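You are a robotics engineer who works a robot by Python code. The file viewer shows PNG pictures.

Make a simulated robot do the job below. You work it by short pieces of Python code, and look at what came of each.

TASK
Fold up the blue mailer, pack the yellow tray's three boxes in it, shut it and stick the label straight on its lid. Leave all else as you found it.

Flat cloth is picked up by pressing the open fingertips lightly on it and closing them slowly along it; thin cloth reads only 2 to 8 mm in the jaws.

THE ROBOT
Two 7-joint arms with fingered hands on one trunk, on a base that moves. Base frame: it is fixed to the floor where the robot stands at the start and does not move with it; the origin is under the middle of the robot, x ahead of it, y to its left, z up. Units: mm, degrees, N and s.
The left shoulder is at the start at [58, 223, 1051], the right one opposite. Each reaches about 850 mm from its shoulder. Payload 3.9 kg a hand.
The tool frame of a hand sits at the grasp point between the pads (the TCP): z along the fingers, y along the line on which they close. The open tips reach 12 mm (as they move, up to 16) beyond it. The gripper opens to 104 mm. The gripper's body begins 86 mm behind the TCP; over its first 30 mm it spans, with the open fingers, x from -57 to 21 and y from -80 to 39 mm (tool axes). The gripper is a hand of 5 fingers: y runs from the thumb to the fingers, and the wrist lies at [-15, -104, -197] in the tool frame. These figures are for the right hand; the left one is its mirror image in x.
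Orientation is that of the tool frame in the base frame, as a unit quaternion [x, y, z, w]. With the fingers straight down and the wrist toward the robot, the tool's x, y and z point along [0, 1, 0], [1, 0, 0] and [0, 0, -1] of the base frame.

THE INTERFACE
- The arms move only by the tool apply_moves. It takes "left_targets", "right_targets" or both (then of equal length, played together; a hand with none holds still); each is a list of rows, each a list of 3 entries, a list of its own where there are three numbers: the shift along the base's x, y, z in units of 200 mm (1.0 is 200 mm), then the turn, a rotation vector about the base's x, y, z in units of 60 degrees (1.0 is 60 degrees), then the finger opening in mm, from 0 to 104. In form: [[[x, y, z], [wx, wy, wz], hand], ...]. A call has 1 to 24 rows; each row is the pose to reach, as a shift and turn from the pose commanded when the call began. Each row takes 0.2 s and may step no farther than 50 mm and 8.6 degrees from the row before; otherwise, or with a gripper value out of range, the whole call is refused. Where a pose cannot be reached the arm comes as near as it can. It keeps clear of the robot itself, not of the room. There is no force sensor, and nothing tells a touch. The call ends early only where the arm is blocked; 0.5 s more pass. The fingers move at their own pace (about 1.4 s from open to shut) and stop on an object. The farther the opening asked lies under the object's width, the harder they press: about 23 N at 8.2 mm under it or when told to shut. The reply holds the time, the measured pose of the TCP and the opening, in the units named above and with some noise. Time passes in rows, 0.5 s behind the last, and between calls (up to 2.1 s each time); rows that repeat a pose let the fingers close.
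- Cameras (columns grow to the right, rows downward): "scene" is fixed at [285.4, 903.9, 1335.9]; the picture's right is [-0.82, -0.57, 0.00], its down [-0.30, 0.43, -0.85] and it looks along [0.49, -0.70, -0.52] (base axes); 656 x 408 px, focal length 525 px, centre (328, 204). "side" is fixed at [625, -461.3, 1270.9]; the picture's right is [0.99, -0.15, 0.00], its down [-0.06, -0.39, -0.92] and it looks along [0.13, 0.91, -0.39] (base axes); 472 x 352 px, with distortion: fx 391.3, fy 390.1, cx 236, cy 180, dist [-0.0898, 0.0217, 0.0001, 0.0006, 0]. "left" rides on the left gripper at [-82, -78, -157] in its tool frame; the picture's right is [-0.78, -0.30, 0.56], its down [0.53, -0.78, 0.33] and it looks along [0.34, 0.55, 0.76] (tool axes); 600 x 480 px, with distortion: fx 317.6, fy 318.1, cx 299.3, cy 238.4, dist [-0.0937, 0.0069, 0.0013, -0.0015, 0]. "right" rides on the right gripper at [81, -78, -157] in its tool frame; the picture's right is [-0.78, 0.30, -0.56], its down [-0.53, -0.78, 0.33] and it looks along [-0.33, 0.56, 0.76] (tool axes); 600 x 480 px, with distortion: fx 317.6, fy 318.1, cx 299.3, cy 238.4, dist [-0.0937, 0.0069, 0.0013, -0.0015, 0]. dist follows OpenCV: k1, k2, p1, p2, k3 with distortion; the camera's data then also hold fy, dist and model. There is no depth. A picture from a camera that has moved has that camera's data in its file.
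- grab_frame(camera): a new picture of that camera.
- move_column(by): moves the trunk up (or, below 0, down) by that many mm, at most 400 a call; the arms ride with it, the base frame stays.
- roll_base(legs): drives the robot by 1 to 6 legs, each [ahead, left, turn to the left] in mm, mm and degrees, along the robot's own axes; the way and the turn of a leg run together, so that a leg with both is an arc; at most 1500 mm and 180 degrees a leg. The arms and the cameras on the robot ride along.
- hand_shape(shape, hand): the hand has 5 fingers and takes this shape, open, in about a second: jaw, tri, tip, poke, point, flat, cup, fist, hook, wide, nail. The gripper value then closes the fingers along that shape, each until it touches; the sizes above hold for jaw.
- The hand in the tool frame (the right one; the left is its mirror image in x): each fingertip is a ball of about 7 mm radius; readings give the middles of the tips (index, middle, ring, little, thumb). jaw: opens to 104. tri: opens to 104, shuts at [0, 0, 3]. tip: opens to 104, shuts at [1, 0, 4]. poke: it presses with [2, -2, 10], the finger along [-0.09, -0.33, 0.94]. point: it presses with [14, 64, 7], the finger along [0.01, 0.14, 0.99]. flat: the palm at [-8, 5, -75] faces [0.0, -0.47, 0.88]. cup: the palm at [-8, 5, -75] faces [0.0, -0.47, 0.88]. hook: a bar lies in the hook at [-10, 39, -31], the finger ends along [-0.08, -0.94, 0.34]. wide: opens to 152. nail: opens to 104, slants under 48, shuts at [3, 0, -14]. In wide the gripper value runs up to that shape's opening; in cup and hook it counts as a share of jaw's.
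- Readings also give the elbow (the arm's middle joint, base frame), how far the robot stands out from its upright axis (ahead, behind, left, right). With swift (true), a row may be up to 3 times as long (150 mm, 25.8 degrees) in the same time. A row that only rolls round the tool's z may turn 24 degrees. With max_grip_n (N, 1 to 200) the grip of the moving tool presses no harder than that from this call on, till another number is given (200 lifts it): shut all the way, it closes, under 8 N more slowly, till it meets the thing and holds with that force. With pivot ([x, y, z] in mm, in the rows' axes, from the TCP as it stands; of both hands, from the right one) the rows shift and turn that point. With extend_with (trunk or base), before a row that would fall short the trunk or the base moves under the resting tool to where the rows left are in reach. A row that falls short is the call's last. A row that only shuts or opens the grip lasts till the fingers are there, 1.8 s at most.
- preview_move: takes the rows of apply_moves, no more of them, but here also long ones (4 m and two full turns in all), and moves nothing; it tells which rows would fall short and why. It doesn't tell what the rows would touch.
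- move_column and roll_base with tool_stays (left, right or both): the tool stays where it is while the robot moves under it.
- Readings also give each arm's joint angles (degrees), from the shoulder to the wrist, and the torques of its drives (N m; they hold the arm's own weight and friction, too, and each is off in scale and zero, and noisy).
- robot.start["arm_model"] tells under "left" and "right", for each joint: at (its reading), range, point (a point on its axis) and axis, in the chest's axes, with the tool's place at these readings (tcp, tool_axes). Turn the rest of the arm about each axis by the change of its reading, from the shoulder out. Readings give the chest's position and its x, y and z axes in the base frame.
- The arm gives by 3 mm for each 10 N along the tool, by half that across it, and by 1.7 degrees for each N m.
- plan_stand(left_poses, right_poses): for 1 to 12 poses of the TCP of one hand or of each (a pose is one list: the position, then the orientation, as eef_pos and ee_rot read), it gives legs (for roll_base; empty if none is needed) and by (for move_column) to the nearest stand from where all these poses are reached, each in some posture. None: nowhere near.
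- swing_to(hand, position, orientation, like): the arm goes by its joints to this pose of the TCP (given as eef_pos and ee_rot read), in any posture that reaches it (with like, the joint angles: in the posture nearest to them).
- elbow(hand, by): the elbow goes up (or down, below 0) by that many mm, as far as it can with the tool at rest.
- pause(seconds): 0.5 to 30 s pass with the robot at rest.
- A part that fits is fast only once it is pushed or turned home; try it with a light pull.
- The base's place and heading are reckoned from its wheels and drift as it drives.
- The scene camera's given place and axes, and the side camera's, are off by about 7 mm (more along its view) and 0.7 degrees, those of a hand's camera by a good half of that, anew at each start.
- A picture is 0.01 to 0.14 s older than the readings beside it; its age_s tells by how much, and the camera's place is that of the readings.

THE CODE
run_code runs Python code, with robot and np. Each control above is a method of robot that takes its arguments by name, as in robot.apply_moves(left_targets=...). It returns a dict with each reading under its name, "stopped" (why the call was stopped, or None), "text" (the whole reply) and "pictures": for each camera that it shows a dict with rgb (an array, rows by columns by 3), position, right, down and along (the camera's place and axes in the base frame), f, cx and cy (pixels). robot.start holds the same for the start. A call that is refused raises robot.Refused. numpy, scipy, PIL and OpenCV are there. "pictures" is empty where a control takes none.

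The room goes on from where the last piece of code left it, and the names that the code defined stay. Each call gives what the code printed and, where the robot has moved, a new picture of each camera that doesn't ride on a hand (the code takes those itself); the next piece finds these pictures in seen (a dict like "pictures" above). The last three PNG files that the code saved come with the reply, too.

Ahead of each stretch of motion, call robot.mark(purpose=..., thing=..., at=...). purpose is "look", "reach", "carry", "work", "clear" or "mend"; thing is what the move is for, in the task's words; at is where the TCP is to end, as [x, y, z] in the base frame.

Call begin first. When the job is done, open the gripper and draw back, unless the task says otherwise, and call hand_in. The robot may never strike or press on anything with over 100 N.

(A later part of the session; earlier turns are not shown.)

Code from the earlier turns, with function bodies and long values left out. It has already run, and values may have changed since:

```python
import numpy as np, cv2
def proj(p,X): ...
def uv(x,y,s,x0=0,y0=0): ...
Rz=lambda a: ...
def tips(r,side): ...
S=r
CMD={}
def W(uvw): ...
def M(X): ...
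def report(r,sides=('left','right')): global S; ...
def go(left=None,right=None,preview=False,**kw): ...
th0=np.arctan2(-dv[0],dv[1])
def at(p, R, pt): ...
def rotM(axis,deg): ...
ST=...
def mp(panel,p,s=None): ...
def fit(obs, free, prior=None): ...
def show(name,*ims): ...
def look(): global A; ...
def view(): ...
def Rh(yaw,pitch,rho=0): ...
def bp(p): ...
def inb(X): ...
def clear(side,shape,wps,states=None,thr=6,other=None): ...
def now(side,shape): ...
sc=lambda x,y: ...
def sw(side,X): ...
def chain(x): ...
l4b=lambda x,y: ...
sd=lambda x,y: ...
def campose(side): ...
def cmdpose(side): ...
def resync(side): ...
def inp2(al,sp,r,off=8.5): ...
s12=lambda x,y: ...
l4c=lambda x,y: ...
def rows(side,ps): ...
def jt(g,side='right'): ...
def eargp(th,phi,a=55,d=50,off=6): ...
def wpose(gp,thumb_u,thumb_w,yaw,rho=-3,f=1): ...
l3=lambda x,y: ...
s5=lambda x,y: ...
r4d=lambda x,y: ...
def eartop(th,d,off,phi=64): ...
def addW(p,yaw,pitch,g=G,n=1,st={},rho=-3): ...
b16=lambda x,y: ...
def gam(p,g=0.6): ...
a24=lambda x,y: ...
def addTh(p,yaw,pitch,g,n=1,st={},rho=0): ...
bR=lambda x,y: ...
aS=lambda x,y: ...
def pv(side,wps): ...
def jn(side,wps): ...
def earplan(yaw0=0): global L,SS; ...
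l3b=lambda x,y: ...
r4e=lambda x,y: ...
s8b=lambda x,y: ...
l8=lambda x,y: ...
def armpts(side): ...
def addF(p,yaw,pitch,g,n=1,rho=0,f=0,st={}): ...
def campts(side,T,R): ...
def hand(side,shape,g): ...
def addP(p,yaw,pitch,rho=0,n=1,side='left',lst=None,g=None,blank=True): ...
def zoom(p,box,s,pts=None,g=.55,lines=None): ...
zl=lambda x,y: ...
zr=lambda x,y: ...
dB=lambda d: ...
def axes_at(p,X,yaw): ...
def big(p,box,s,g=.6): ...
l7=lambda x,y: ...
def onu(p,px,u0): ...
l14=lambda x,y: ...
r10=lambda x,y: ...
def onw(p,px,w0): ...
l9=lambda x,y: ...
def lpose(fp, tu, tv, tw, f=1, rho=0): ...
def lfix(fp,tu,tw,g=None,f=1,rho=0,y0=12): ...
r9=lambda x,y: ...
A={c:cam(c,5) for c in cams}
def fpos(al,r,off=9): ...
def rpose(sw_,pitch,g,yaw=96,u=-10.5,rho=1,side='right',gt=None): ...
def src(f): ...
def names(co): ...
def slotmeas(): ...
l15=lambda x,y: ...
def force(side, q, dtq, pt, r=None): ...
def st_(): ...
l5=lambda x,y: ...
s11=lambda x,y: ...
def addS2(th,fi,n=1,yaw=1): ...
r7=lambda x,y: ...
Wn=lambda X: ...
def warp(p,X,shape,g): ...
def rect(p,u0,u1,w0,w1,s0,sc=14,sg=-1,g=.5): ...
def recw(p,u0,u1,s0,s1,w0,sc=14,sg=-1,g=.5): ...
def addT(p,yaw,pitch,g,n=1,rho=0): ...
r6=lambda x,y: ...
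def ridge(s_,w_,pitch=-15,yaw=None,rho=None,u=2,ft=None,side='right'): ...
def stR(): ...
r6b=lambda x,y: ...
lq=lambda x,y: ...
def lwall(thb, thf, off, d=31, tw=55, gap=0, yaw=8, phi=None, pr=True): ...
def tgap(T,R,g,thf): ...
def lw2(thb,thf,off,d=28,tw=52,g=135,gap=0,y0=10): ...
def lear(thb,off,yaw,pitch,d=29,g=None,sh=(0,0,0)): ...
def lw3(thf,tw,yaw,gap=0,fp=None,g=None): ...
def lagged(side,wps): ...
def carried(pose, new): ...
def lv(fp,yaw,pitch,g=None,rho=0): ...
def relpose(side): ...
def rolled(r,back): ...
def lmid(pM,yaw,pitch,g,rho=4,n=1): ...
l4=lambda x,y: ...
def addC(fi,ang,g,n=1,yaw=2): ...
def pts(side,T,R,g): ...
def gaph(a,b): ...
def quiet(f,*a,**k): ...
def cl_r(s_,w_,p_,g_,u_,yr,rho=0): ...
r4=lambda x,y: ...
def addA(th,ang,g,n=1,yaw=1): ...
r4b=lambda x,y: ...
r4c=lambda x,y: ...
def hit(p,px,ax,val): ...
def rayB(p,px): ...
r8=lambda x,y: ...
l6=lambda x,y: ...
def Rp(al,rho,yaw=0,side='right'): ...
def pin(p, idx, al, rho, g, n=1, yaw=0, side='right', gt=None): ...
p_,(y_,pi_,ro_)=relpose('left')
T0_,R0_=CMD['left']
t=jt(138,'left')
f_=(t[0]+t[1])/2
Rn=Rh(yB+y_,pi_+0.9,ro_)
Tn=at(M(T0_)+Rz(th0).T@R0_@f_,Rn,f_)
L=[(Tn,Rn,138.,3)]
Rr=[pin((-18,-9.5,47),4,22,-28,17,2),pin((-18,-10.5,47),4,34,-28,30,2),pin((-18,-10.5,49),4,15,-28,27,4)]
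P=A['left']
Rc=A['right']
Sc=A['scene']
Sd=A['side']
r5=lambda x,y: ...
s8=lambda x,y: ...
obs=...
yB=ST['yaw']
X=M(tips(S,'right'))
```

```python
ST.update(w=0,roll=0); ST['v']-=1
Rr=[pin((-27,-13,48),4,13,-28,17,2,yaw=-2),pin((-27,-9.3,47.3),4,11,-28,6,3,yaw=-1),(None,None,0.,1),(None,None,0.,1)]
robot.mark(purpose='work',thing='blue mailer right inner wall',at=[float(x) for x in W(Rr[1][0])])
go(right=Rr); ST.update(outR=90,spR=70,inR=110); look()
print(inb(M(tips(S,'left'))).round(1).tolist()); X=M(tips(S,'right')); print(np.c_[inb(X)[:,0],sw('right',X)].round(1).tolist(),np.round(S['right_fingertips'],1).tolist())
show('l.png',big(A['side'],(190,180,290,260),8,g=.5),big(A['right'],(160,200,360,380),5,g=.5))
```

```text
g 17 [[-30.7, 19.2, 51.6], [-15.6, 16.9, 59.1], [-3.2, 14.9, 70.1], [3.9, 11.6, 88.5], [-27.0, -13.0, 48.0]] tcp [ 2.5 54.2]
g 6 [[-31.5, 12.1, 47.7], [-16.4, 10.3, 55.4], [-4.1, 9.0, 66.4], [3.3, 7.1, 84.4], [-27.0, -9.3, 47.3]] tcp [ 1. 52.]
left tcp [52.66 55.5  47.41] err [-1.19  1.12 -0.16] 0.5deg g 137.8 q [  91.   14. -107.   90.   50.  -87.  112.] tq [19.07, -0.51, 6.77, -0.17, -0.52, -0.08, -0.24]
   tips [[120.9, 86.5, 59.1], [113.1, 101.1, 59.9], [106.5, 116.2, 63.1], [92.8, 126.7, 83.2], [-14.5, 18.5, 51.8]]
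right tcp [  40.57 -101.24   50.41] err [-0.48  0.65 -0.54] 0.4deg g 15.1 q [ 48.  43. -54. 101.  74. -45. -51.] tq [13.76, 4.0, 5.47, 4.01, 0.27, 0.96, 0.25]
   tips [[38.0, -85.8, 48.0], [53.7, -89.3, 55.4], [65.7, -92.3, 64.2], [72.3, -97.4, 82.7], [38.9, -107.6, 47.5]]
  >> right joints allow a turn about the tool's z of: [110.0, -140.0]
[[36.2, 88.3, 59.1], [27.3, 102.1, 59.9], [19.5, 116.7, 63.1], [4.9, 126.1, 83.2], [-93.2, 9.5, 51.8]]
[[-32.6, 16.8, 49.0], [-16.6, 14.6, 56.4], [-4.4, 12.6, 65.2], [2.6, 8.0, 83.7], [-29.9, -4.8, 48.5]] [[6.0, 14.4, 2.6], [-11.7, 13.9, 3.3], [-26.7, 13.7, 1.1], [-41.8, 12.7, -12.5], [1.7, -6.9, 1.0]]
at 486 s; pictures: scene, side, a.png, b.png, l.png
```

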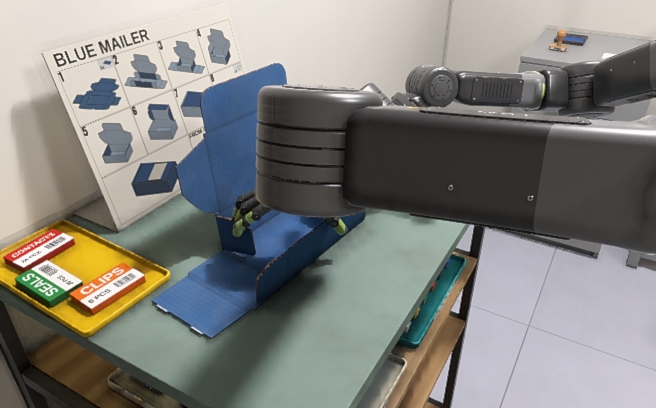

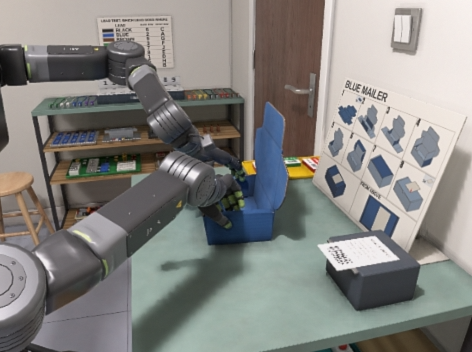

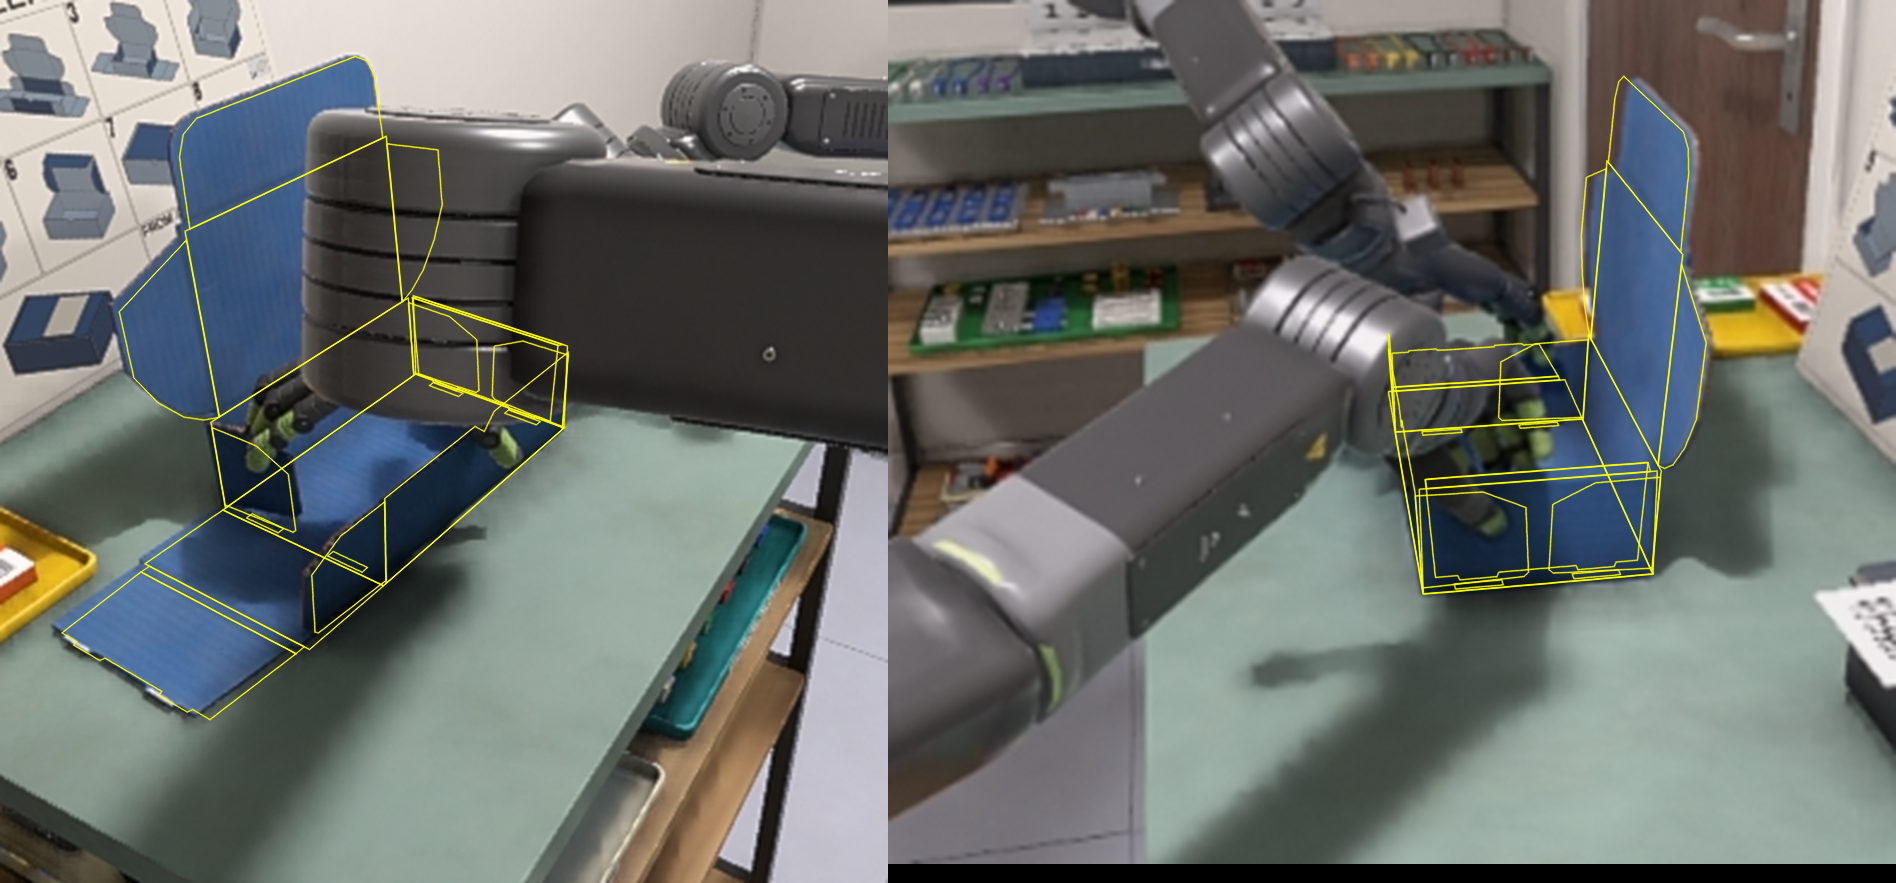

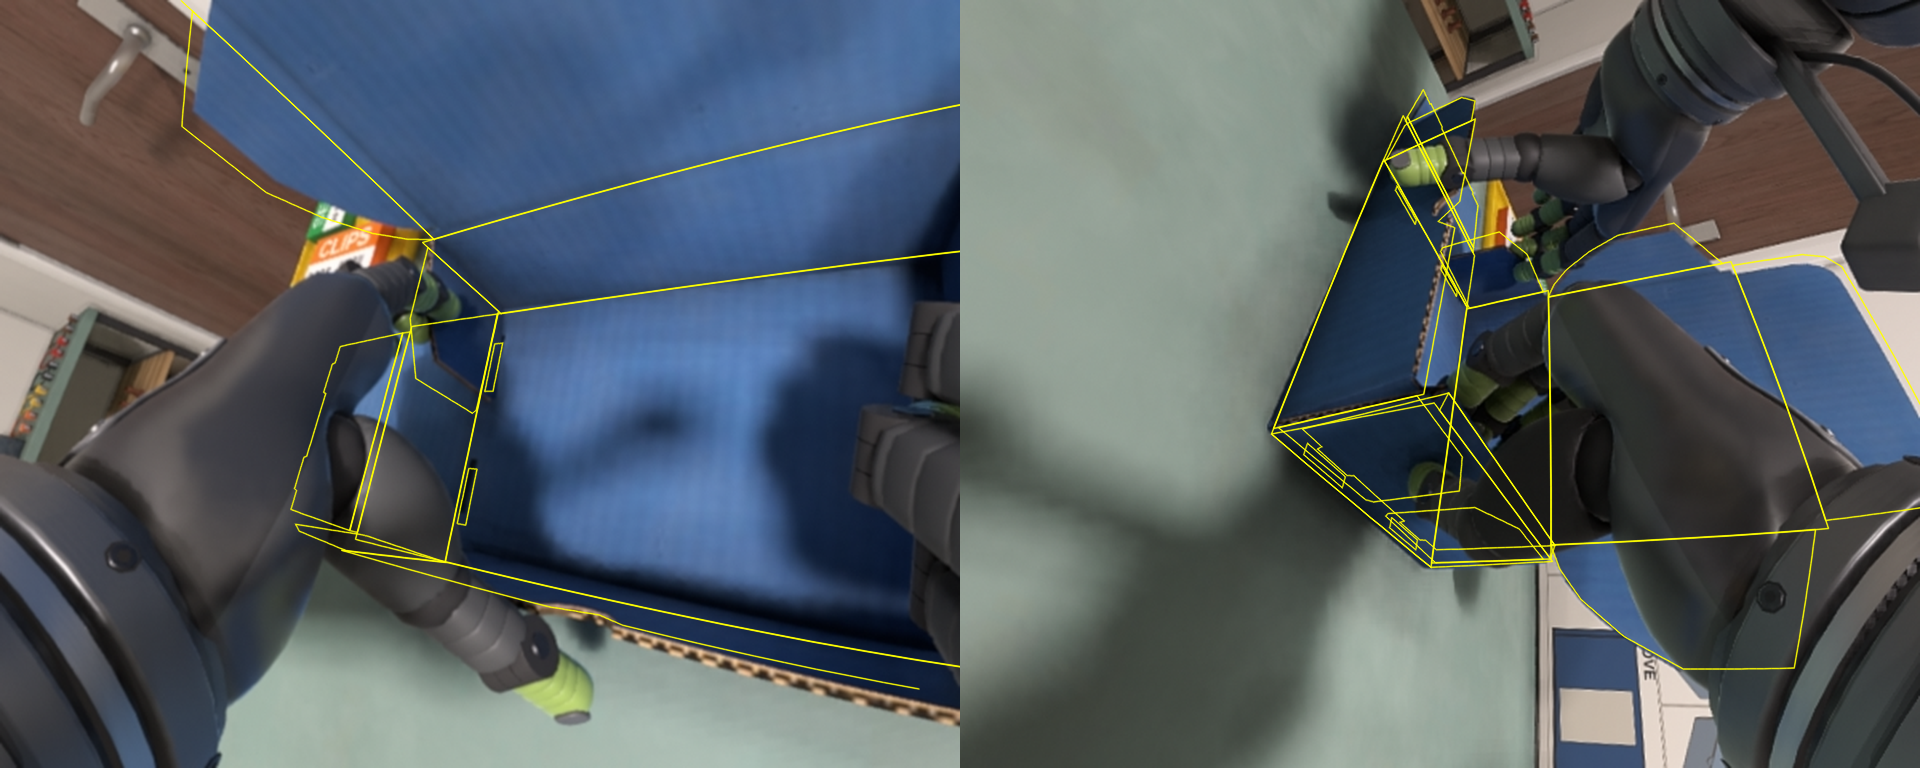

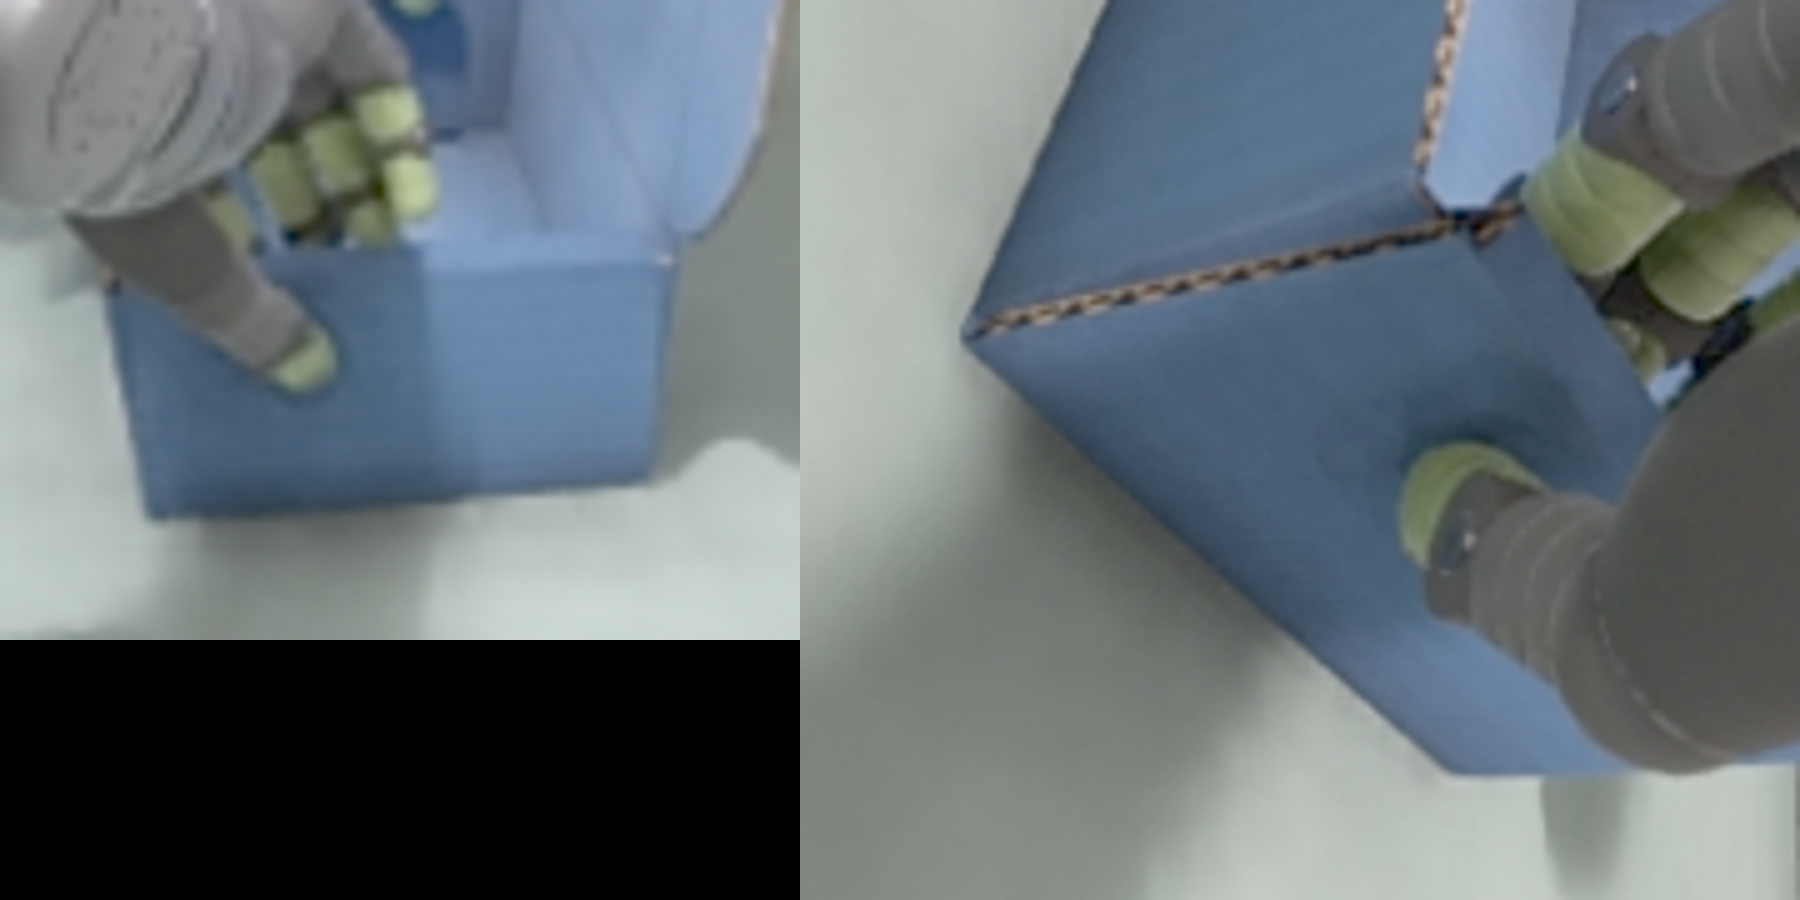

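```python
report(robot.pause(seconds=0.5)); look()
X=M(tips(S,'right')); print(np.c_[inb(X)[:,0],sw('right',X)].round(1).tolist(),np.round(S['right_fingertips'],1).tolist())
show('l.png',big(A['left'],(520,280,600,480),6,g=.35),big(A['right'],(260,210,340,290),14,g=.5))
for s_ in(8,12,16): print(s_,[proj(A['left'],W(bp([u_,-107+s_,w_])))[0].round(1).tolist() for u_,w_ in((-60,3),(-35,0),(60,3))])
```

```text
left tcp [52.56 55.51 47.51] err [-1.29  1.13 -0.06] 0.5deg g 137.8 q [  91.   14. -107.   90.   50.  -87.  112.] tq [19.1, -0.22, 6.79, -0.11, -0.5, -0.13, -0.2]
   tips [[120.8, 86.5, 59.2], [113.0, 101.1, 60.0], [106.4, 116.2, 63.2], [92.7, 126.7, 83.3], [-14.6, 18.5, 51.9]]
right tcp [  40.38 -101.13   50.41] err [-0.67  0.76 -0.54] 0.3deg g 12.7 q [ 48.  43. -54. 101.  74. -45. -51.] tq [13.44, 3.72, 5.72, 4.38, 0.21, 0.98, 0.1]
   tips [[38.1, -85.9, 46.3], [53.5, -89.1, 55.5], [66.4, -91.9, 65.2], [73.3, -97.0, 83.4], [38.7, -107.5, 47.5]]
[[-32.5, 16.7, 47.3], [-16.8, 14.7, 56.5], [-3.7, 13.0, 66.2], [3.6, 8.4, 84.4], [-30.0, -4.7, 48.5]] [[6.5, 13.9, 4.3], [-11.7, 13.9, 3.3], [-27.9, 14.2, 0.7], [-43.1, 13.2, -12.4], [1.7, -6.9, 1.0]]
8 [[626.0, 401.1], [623.1, 344.7], [604.0, 165.4]]
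12 [[615.9, 399.9], [613.4, 343.9], [595.8, 166.3]]
16 [[605.8, 398.6], [603.7, 343.2], [587.6, 167.2]]
at 486 s; pictures: scene, side, a.png, b.png, l.png
```

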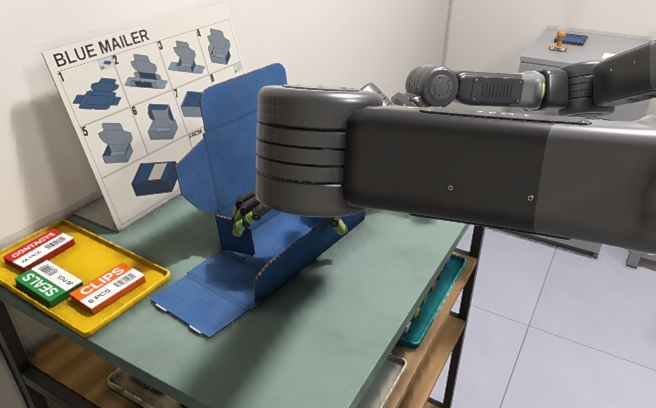

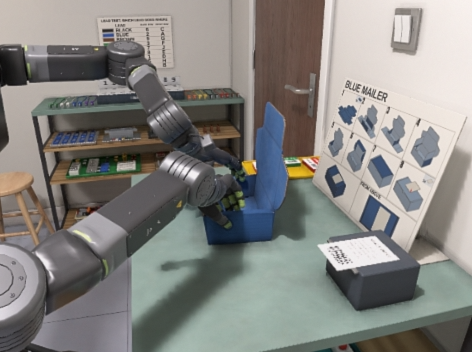

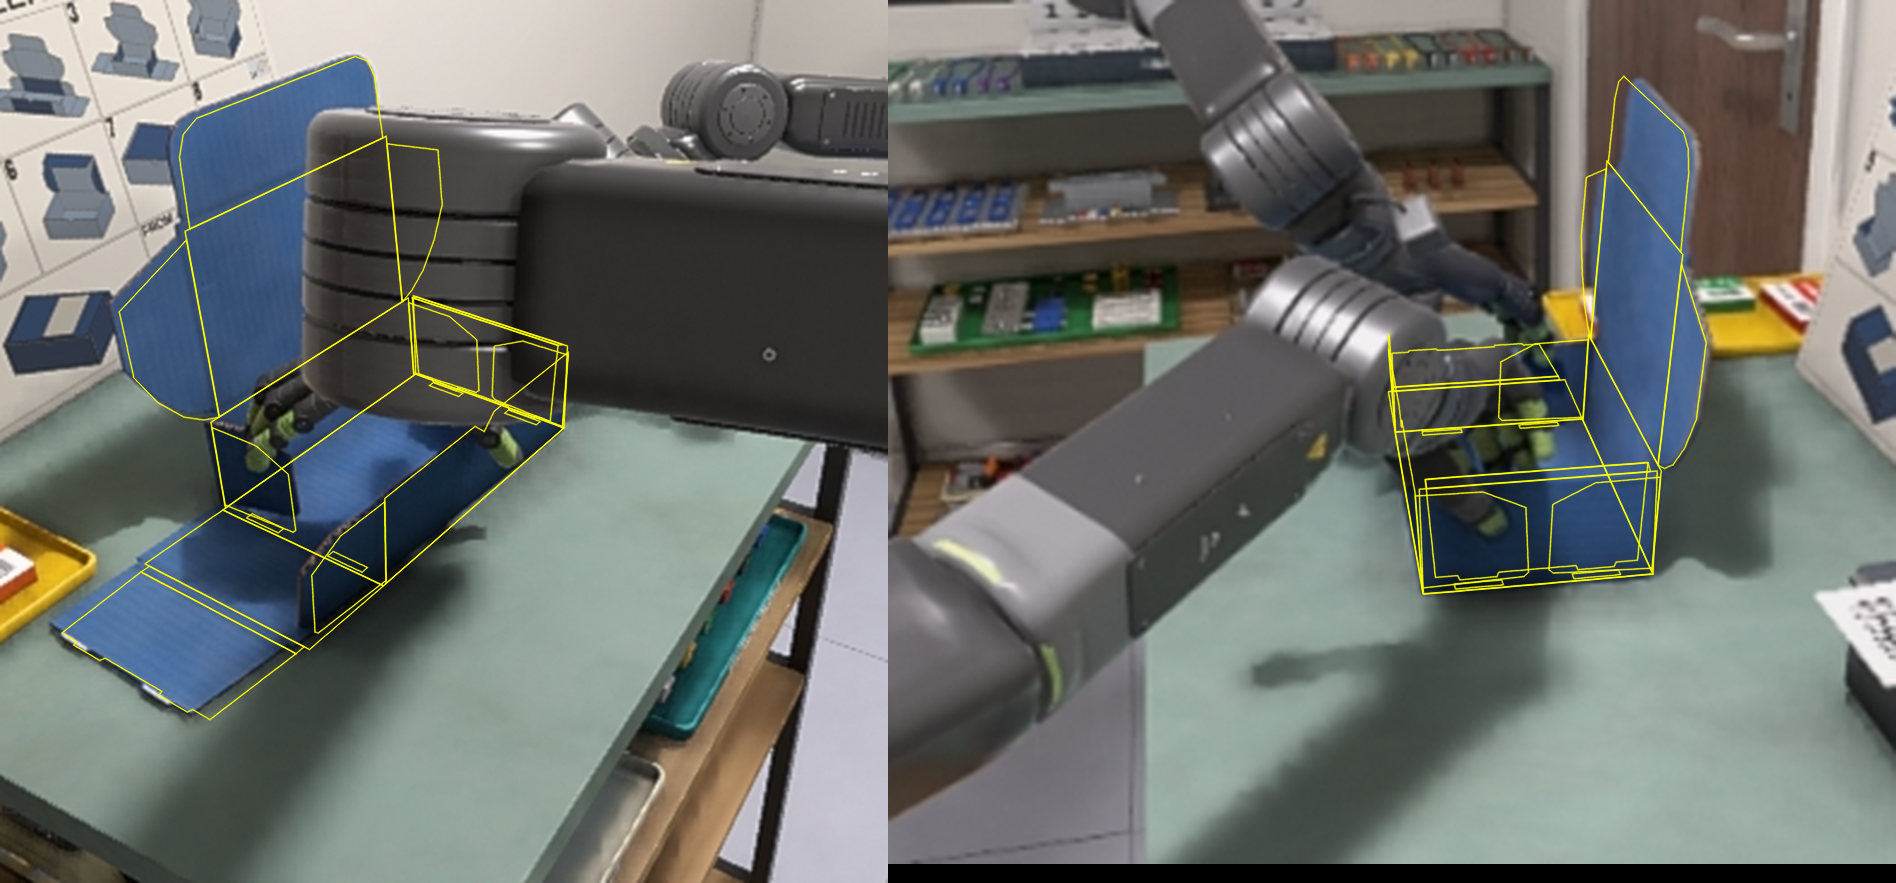

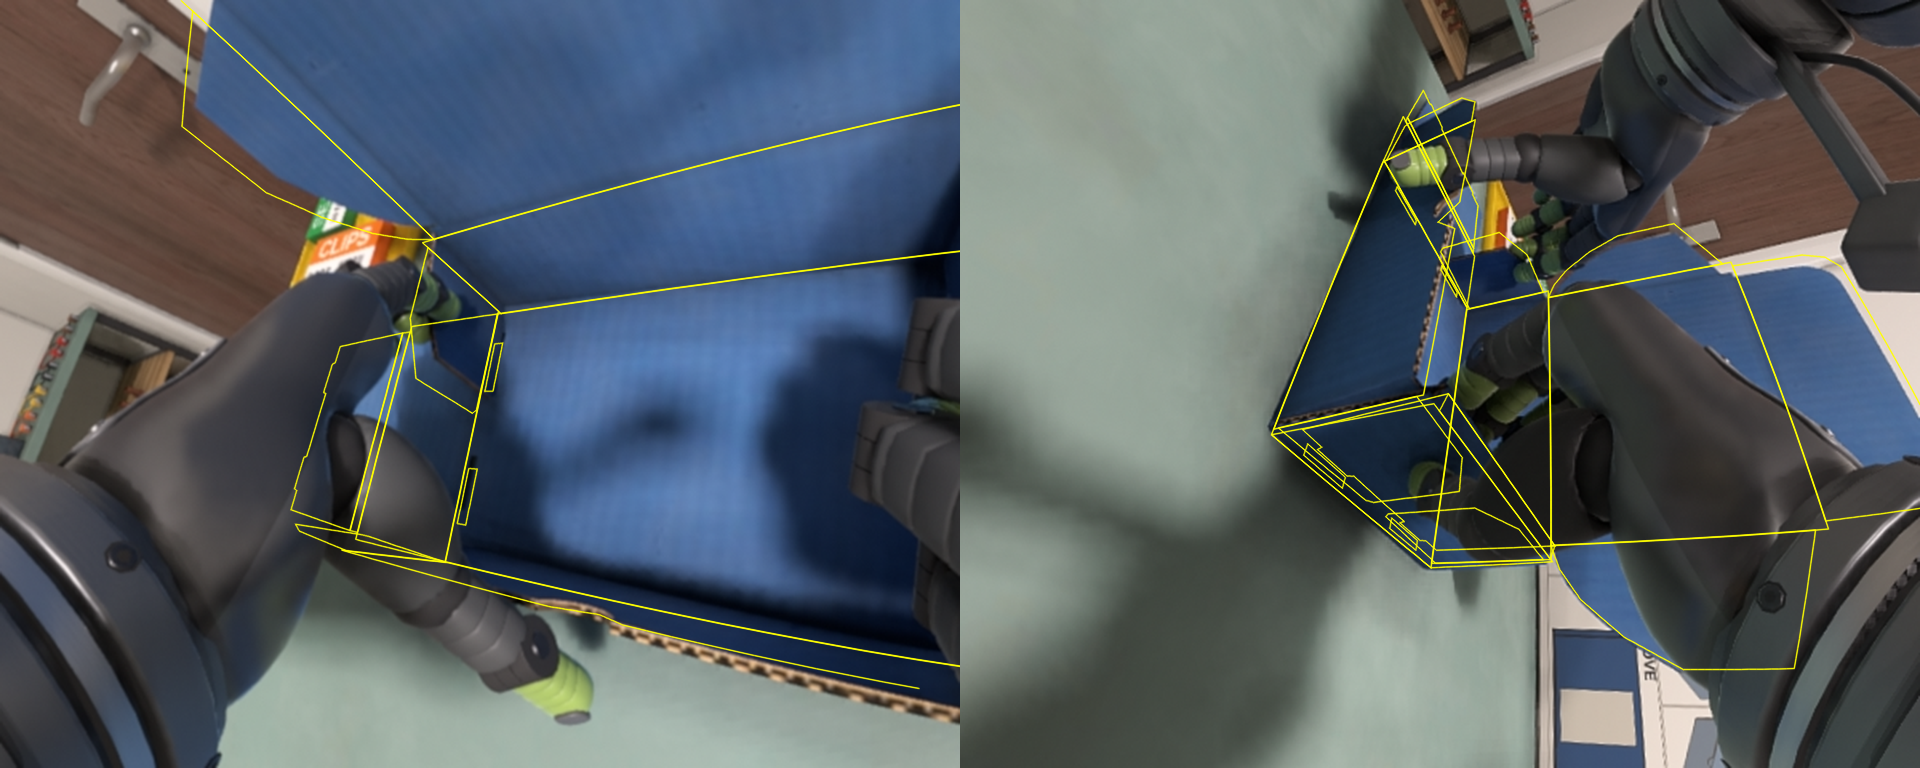

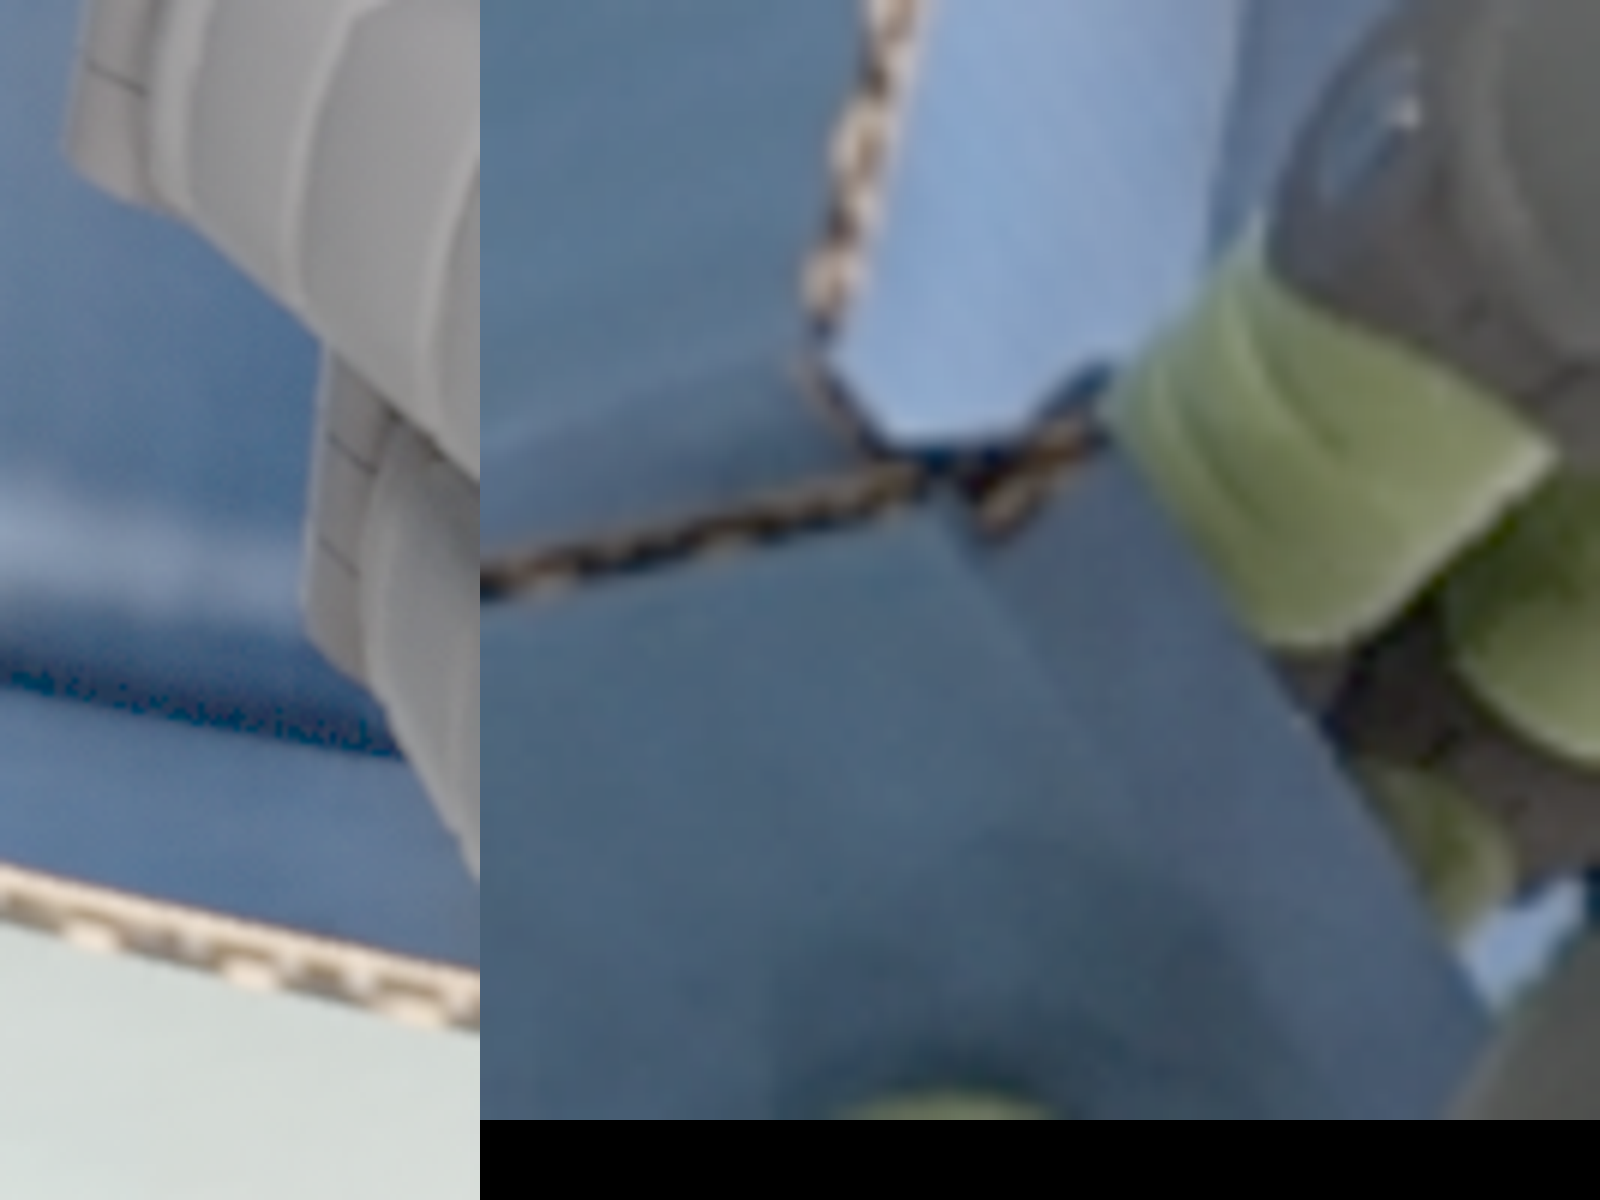

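```python
P=A['left']; Rc=A['right']; Sc=A['scene']; Sd=A['side']; r14=lambda x,y:np.array(uv(x-480,y,14,260,210))
obs=[(P,b16(197,104),'dustL',(236,155.3)),(P,b16(612,622),'front',(-134,-11,-1)),
(Rc,r14(820,330),'front',(-134,-104.5,-1.5)),(Rc,bR(1268,428),'outR',(-68,-107,-2)),(Rc,bR(1426,568),'outR',(68,-107,-2)),(Rc,r14(925,480),'outR',(-68,-176,-1.5)),(Rc,bR(1679,231),'dustL',(236,155.3)),(Sc,a24(49,627),'inL',(60,248)),(Sc,a24(194,713),'inL',(-60,248)),(Sc,a24(111,309),'dustL',(236,155.3)),(Sd,aS(1636,82),'tuck',(326,73)),(Sd,aS(1419,593),'outR',(-68,-107,-2)),(Sd,aS(1647,576),'outR',(68,-107,-2))]
fit(obs,['u','v','yaw','front','back','outR']); yB=ST['yaw']
X=M(tips(S,'right')); print(np.c_[inb(X)[:,0],sw('right',X)].round(1).tolist(),inb(M(tips(S,'left'))).round(1).tolist())
for s_ in(8,12,16): print(s_,[((proj(A['left'],W(bp([u_,-107+s_,w_])))[0]-[530,90]+.5)*10).round().tolist() for u_,w_ in((60,3),(46,0),(62,30))])
show('l.png',big(P,(530,90,600,200),10,g=.3),big(P,(220,130,330,270),8,g=.45))
```

```text
{'u': 78.4, 'v': 2.1, 'yaw': -6.9, 'front': 88.0, 'back': 86.2, 'outR': 90.3} res [[-1.4, 1.0], [-1.7, 1.3], [2.0, 2.1], [-1.1, -1.4], [0.3, 2.4], [2.0, 0.3], [-2.2, 3.1], [1.3, -1.4], [-1.0, 0.4], [-0.4, -1.6], [0.6, -1.4], [-0.7, -0.1], [0.3, 0.4]]
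[[-29.6, 14.8, 47.3], [-13.9, 13.5, 56.5], [-0.7, 12.3, 66.2], [6.8, 8.0, 84.4], [-26.3, -6.5, 48.5]] [[31.9, 89.0, 59.2], [22.5, 102.5, 60.0], [14.1, 116.7, 63.2], [-0.8, 125.5, 83.3], [-94.3, 5.1, 51.9]]
8 [[789.0, 806.0], [807.0, 1060.0], [853.0, 480.0]]
12 [[705.0, 812.0], [722.0, 1063.0], [760.0, 490.0]]
16 [[622.0, 818.0], [637.0, 1067.0], [667.0, 499.0]]
at 486 s; pictures: l.png
```

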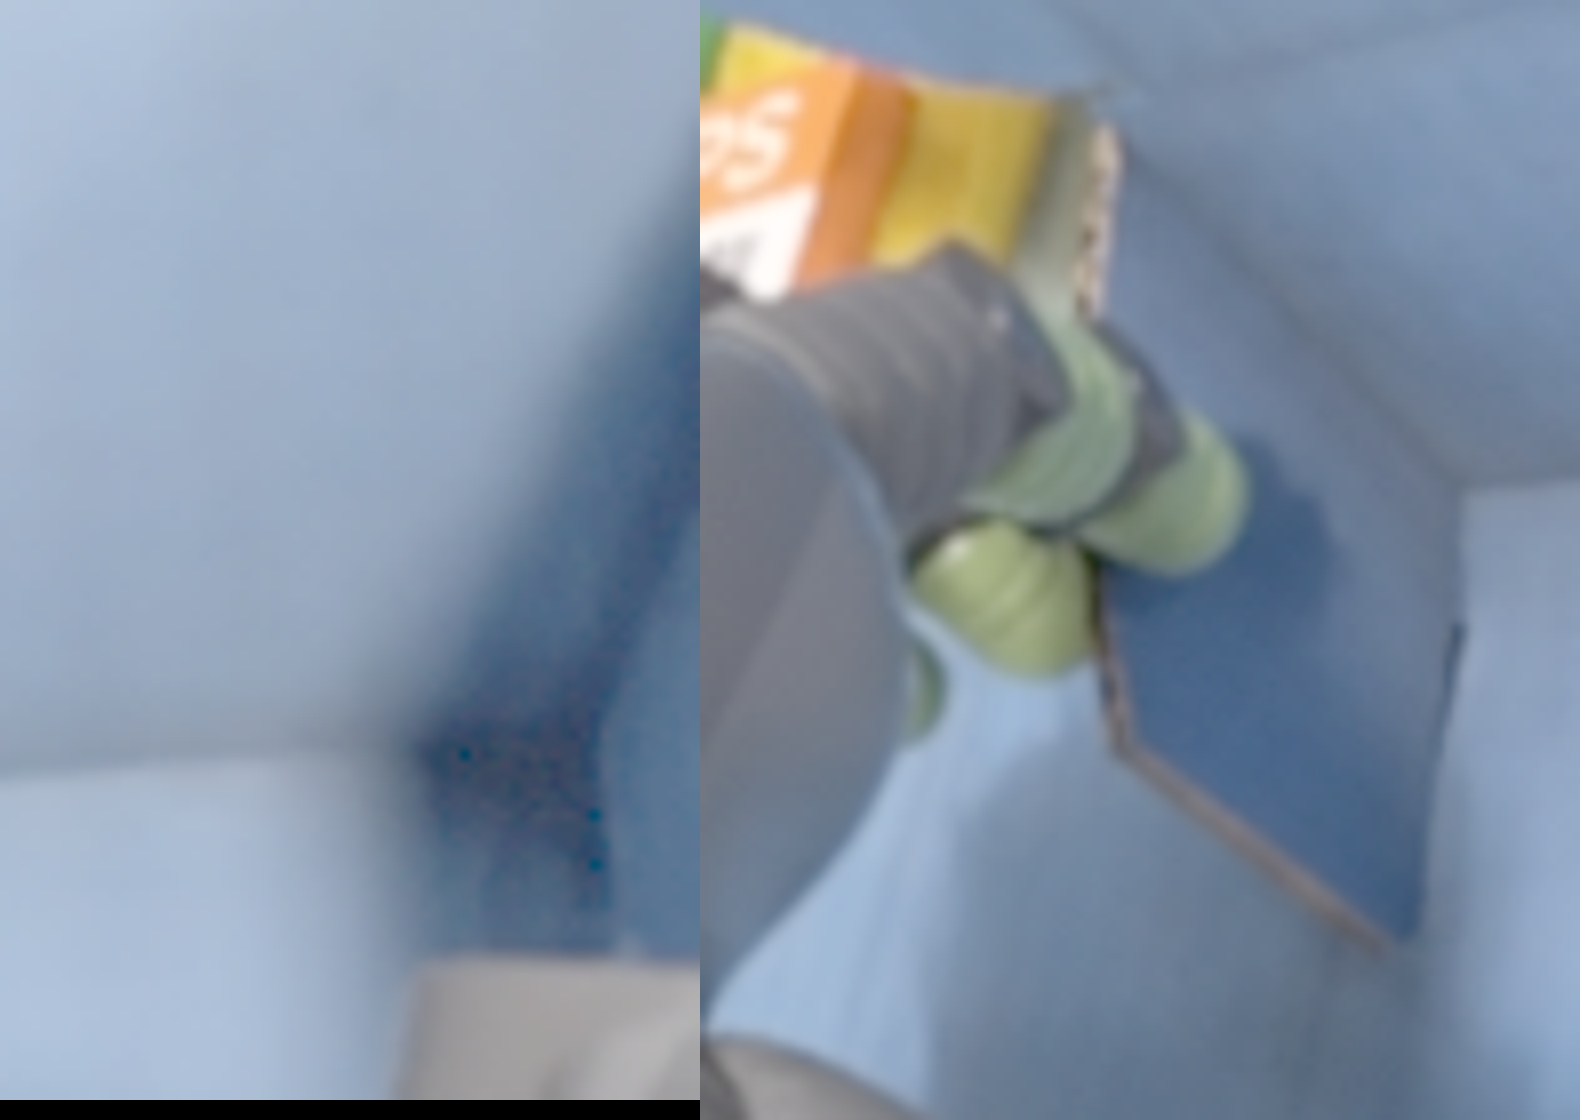

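```python
p_,(y_,pi_,ro_)=relpose('left'); T0_,R0_=CMD['left']; t=jt(138,'left'); f_=(t[0]+t[1])/2
Rn=Rh(yB+y_,pi_-1.1,ro_); Tn=at(M(T0_)+Rz(th0).T@R0_@f_+dB([1.5,1,-4.5]),Rn,f_); L=[(Tn,Rn,138.,3)]
def turnR(axis,deg,c,pose=None,side='right'):
    # turn the commanded pose about a box axis through box point c
    T,R=(M(CMD[side][0]),CMD[side][1]) if pose is None else pose[:2]
    Q=rotM(dB(axis),deg); c=bp(c); return c+Q@(T-c),Rz(th0)@Q@Rz(th0).T@R
T,R=turnR([1,0,0],9,[-20,-104,50]); Rr=[(T+[0,0,1],R,0.,4),(None,None,None,2)]
robot.mark(purpose='work',thing='blue mailer right inner wall',at=[float(x) for x in W(Rr[0][0])])
go(left=L,right=Rr); look()
X=M(tips(S,'right')); print(np.c_[inb(X)[:,0],sw('right',X)].round(1).tolist(),np.round(S['right_fingertips'],1).tolist(),inb(M(tips(S,'left'))).round(1).tolist())
show('l.png',big(A['left'],(530,90,600,200),10,g=.3),big(A['side'],(190,180,290,260),8,g=.5))
```

```text
left tcp [54.25 55.26 46.21] err [-1.04  0.16  1.71] 0.4deg g 138.5 q [  90.   14. -107.   90.   50.  -86.  111.] tq [18.51, -0.61, 6.79, -0.54, -0.51, -0.09, -0.2]
   tips [[123.0, 85.5, 57.1], [114.9, 100.9, 57.6], [108.3, 116.0, 60.8], [94.8, 126.7, 81.1], [-12.8, 18.2, 51.8]]
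right tcp [  39.94 -101.59   50.51] err [-1.09  0.4  -0.86] 0.8deg g 12.9 q [ 44.  45. -52.  99.  85. -37. -60.] tq [12.74, 5.05, 6.39, 5.19, 0.6, 1.26, 0.27]
   tips [[38.2, -85.9, 50.5], [52.0, -90.4, 57.8], [66.3, -93.7, 66.5], [72.3, -102.4, 84.2], [39.5, -108.8, 48.0]]
  >> left joints allow a turn about the tool's z of: [80.0, -90.0]
  >> right joints allow a turn about the tool's z of: [100.0, -150.0]
[[-29.4, 14.9, 51.5], [-15.2, 12.0, 58.8], [-0.6, 10.5, 67.5], [6.4, 2.5, 85.2], [-25.4, -7.7, 49.0]] [[5.2, 14.6, 3.1], [-11.0, 14.0, 2.6], [-28.0, 15.0, 1.6], [-43.1, 13.2, -12.4], [-0.2, -7.6, 0.1]] [[34.2, 88.2, 57.1], [24.3, 102.5, 57.6], [16.0, 116.7, 60.8], [1.3, 125.7, 81.1], [-92.5, 5.1, 51.8]]
at 489 s; pictures: scene, side, a.png, b.png, l.png
```

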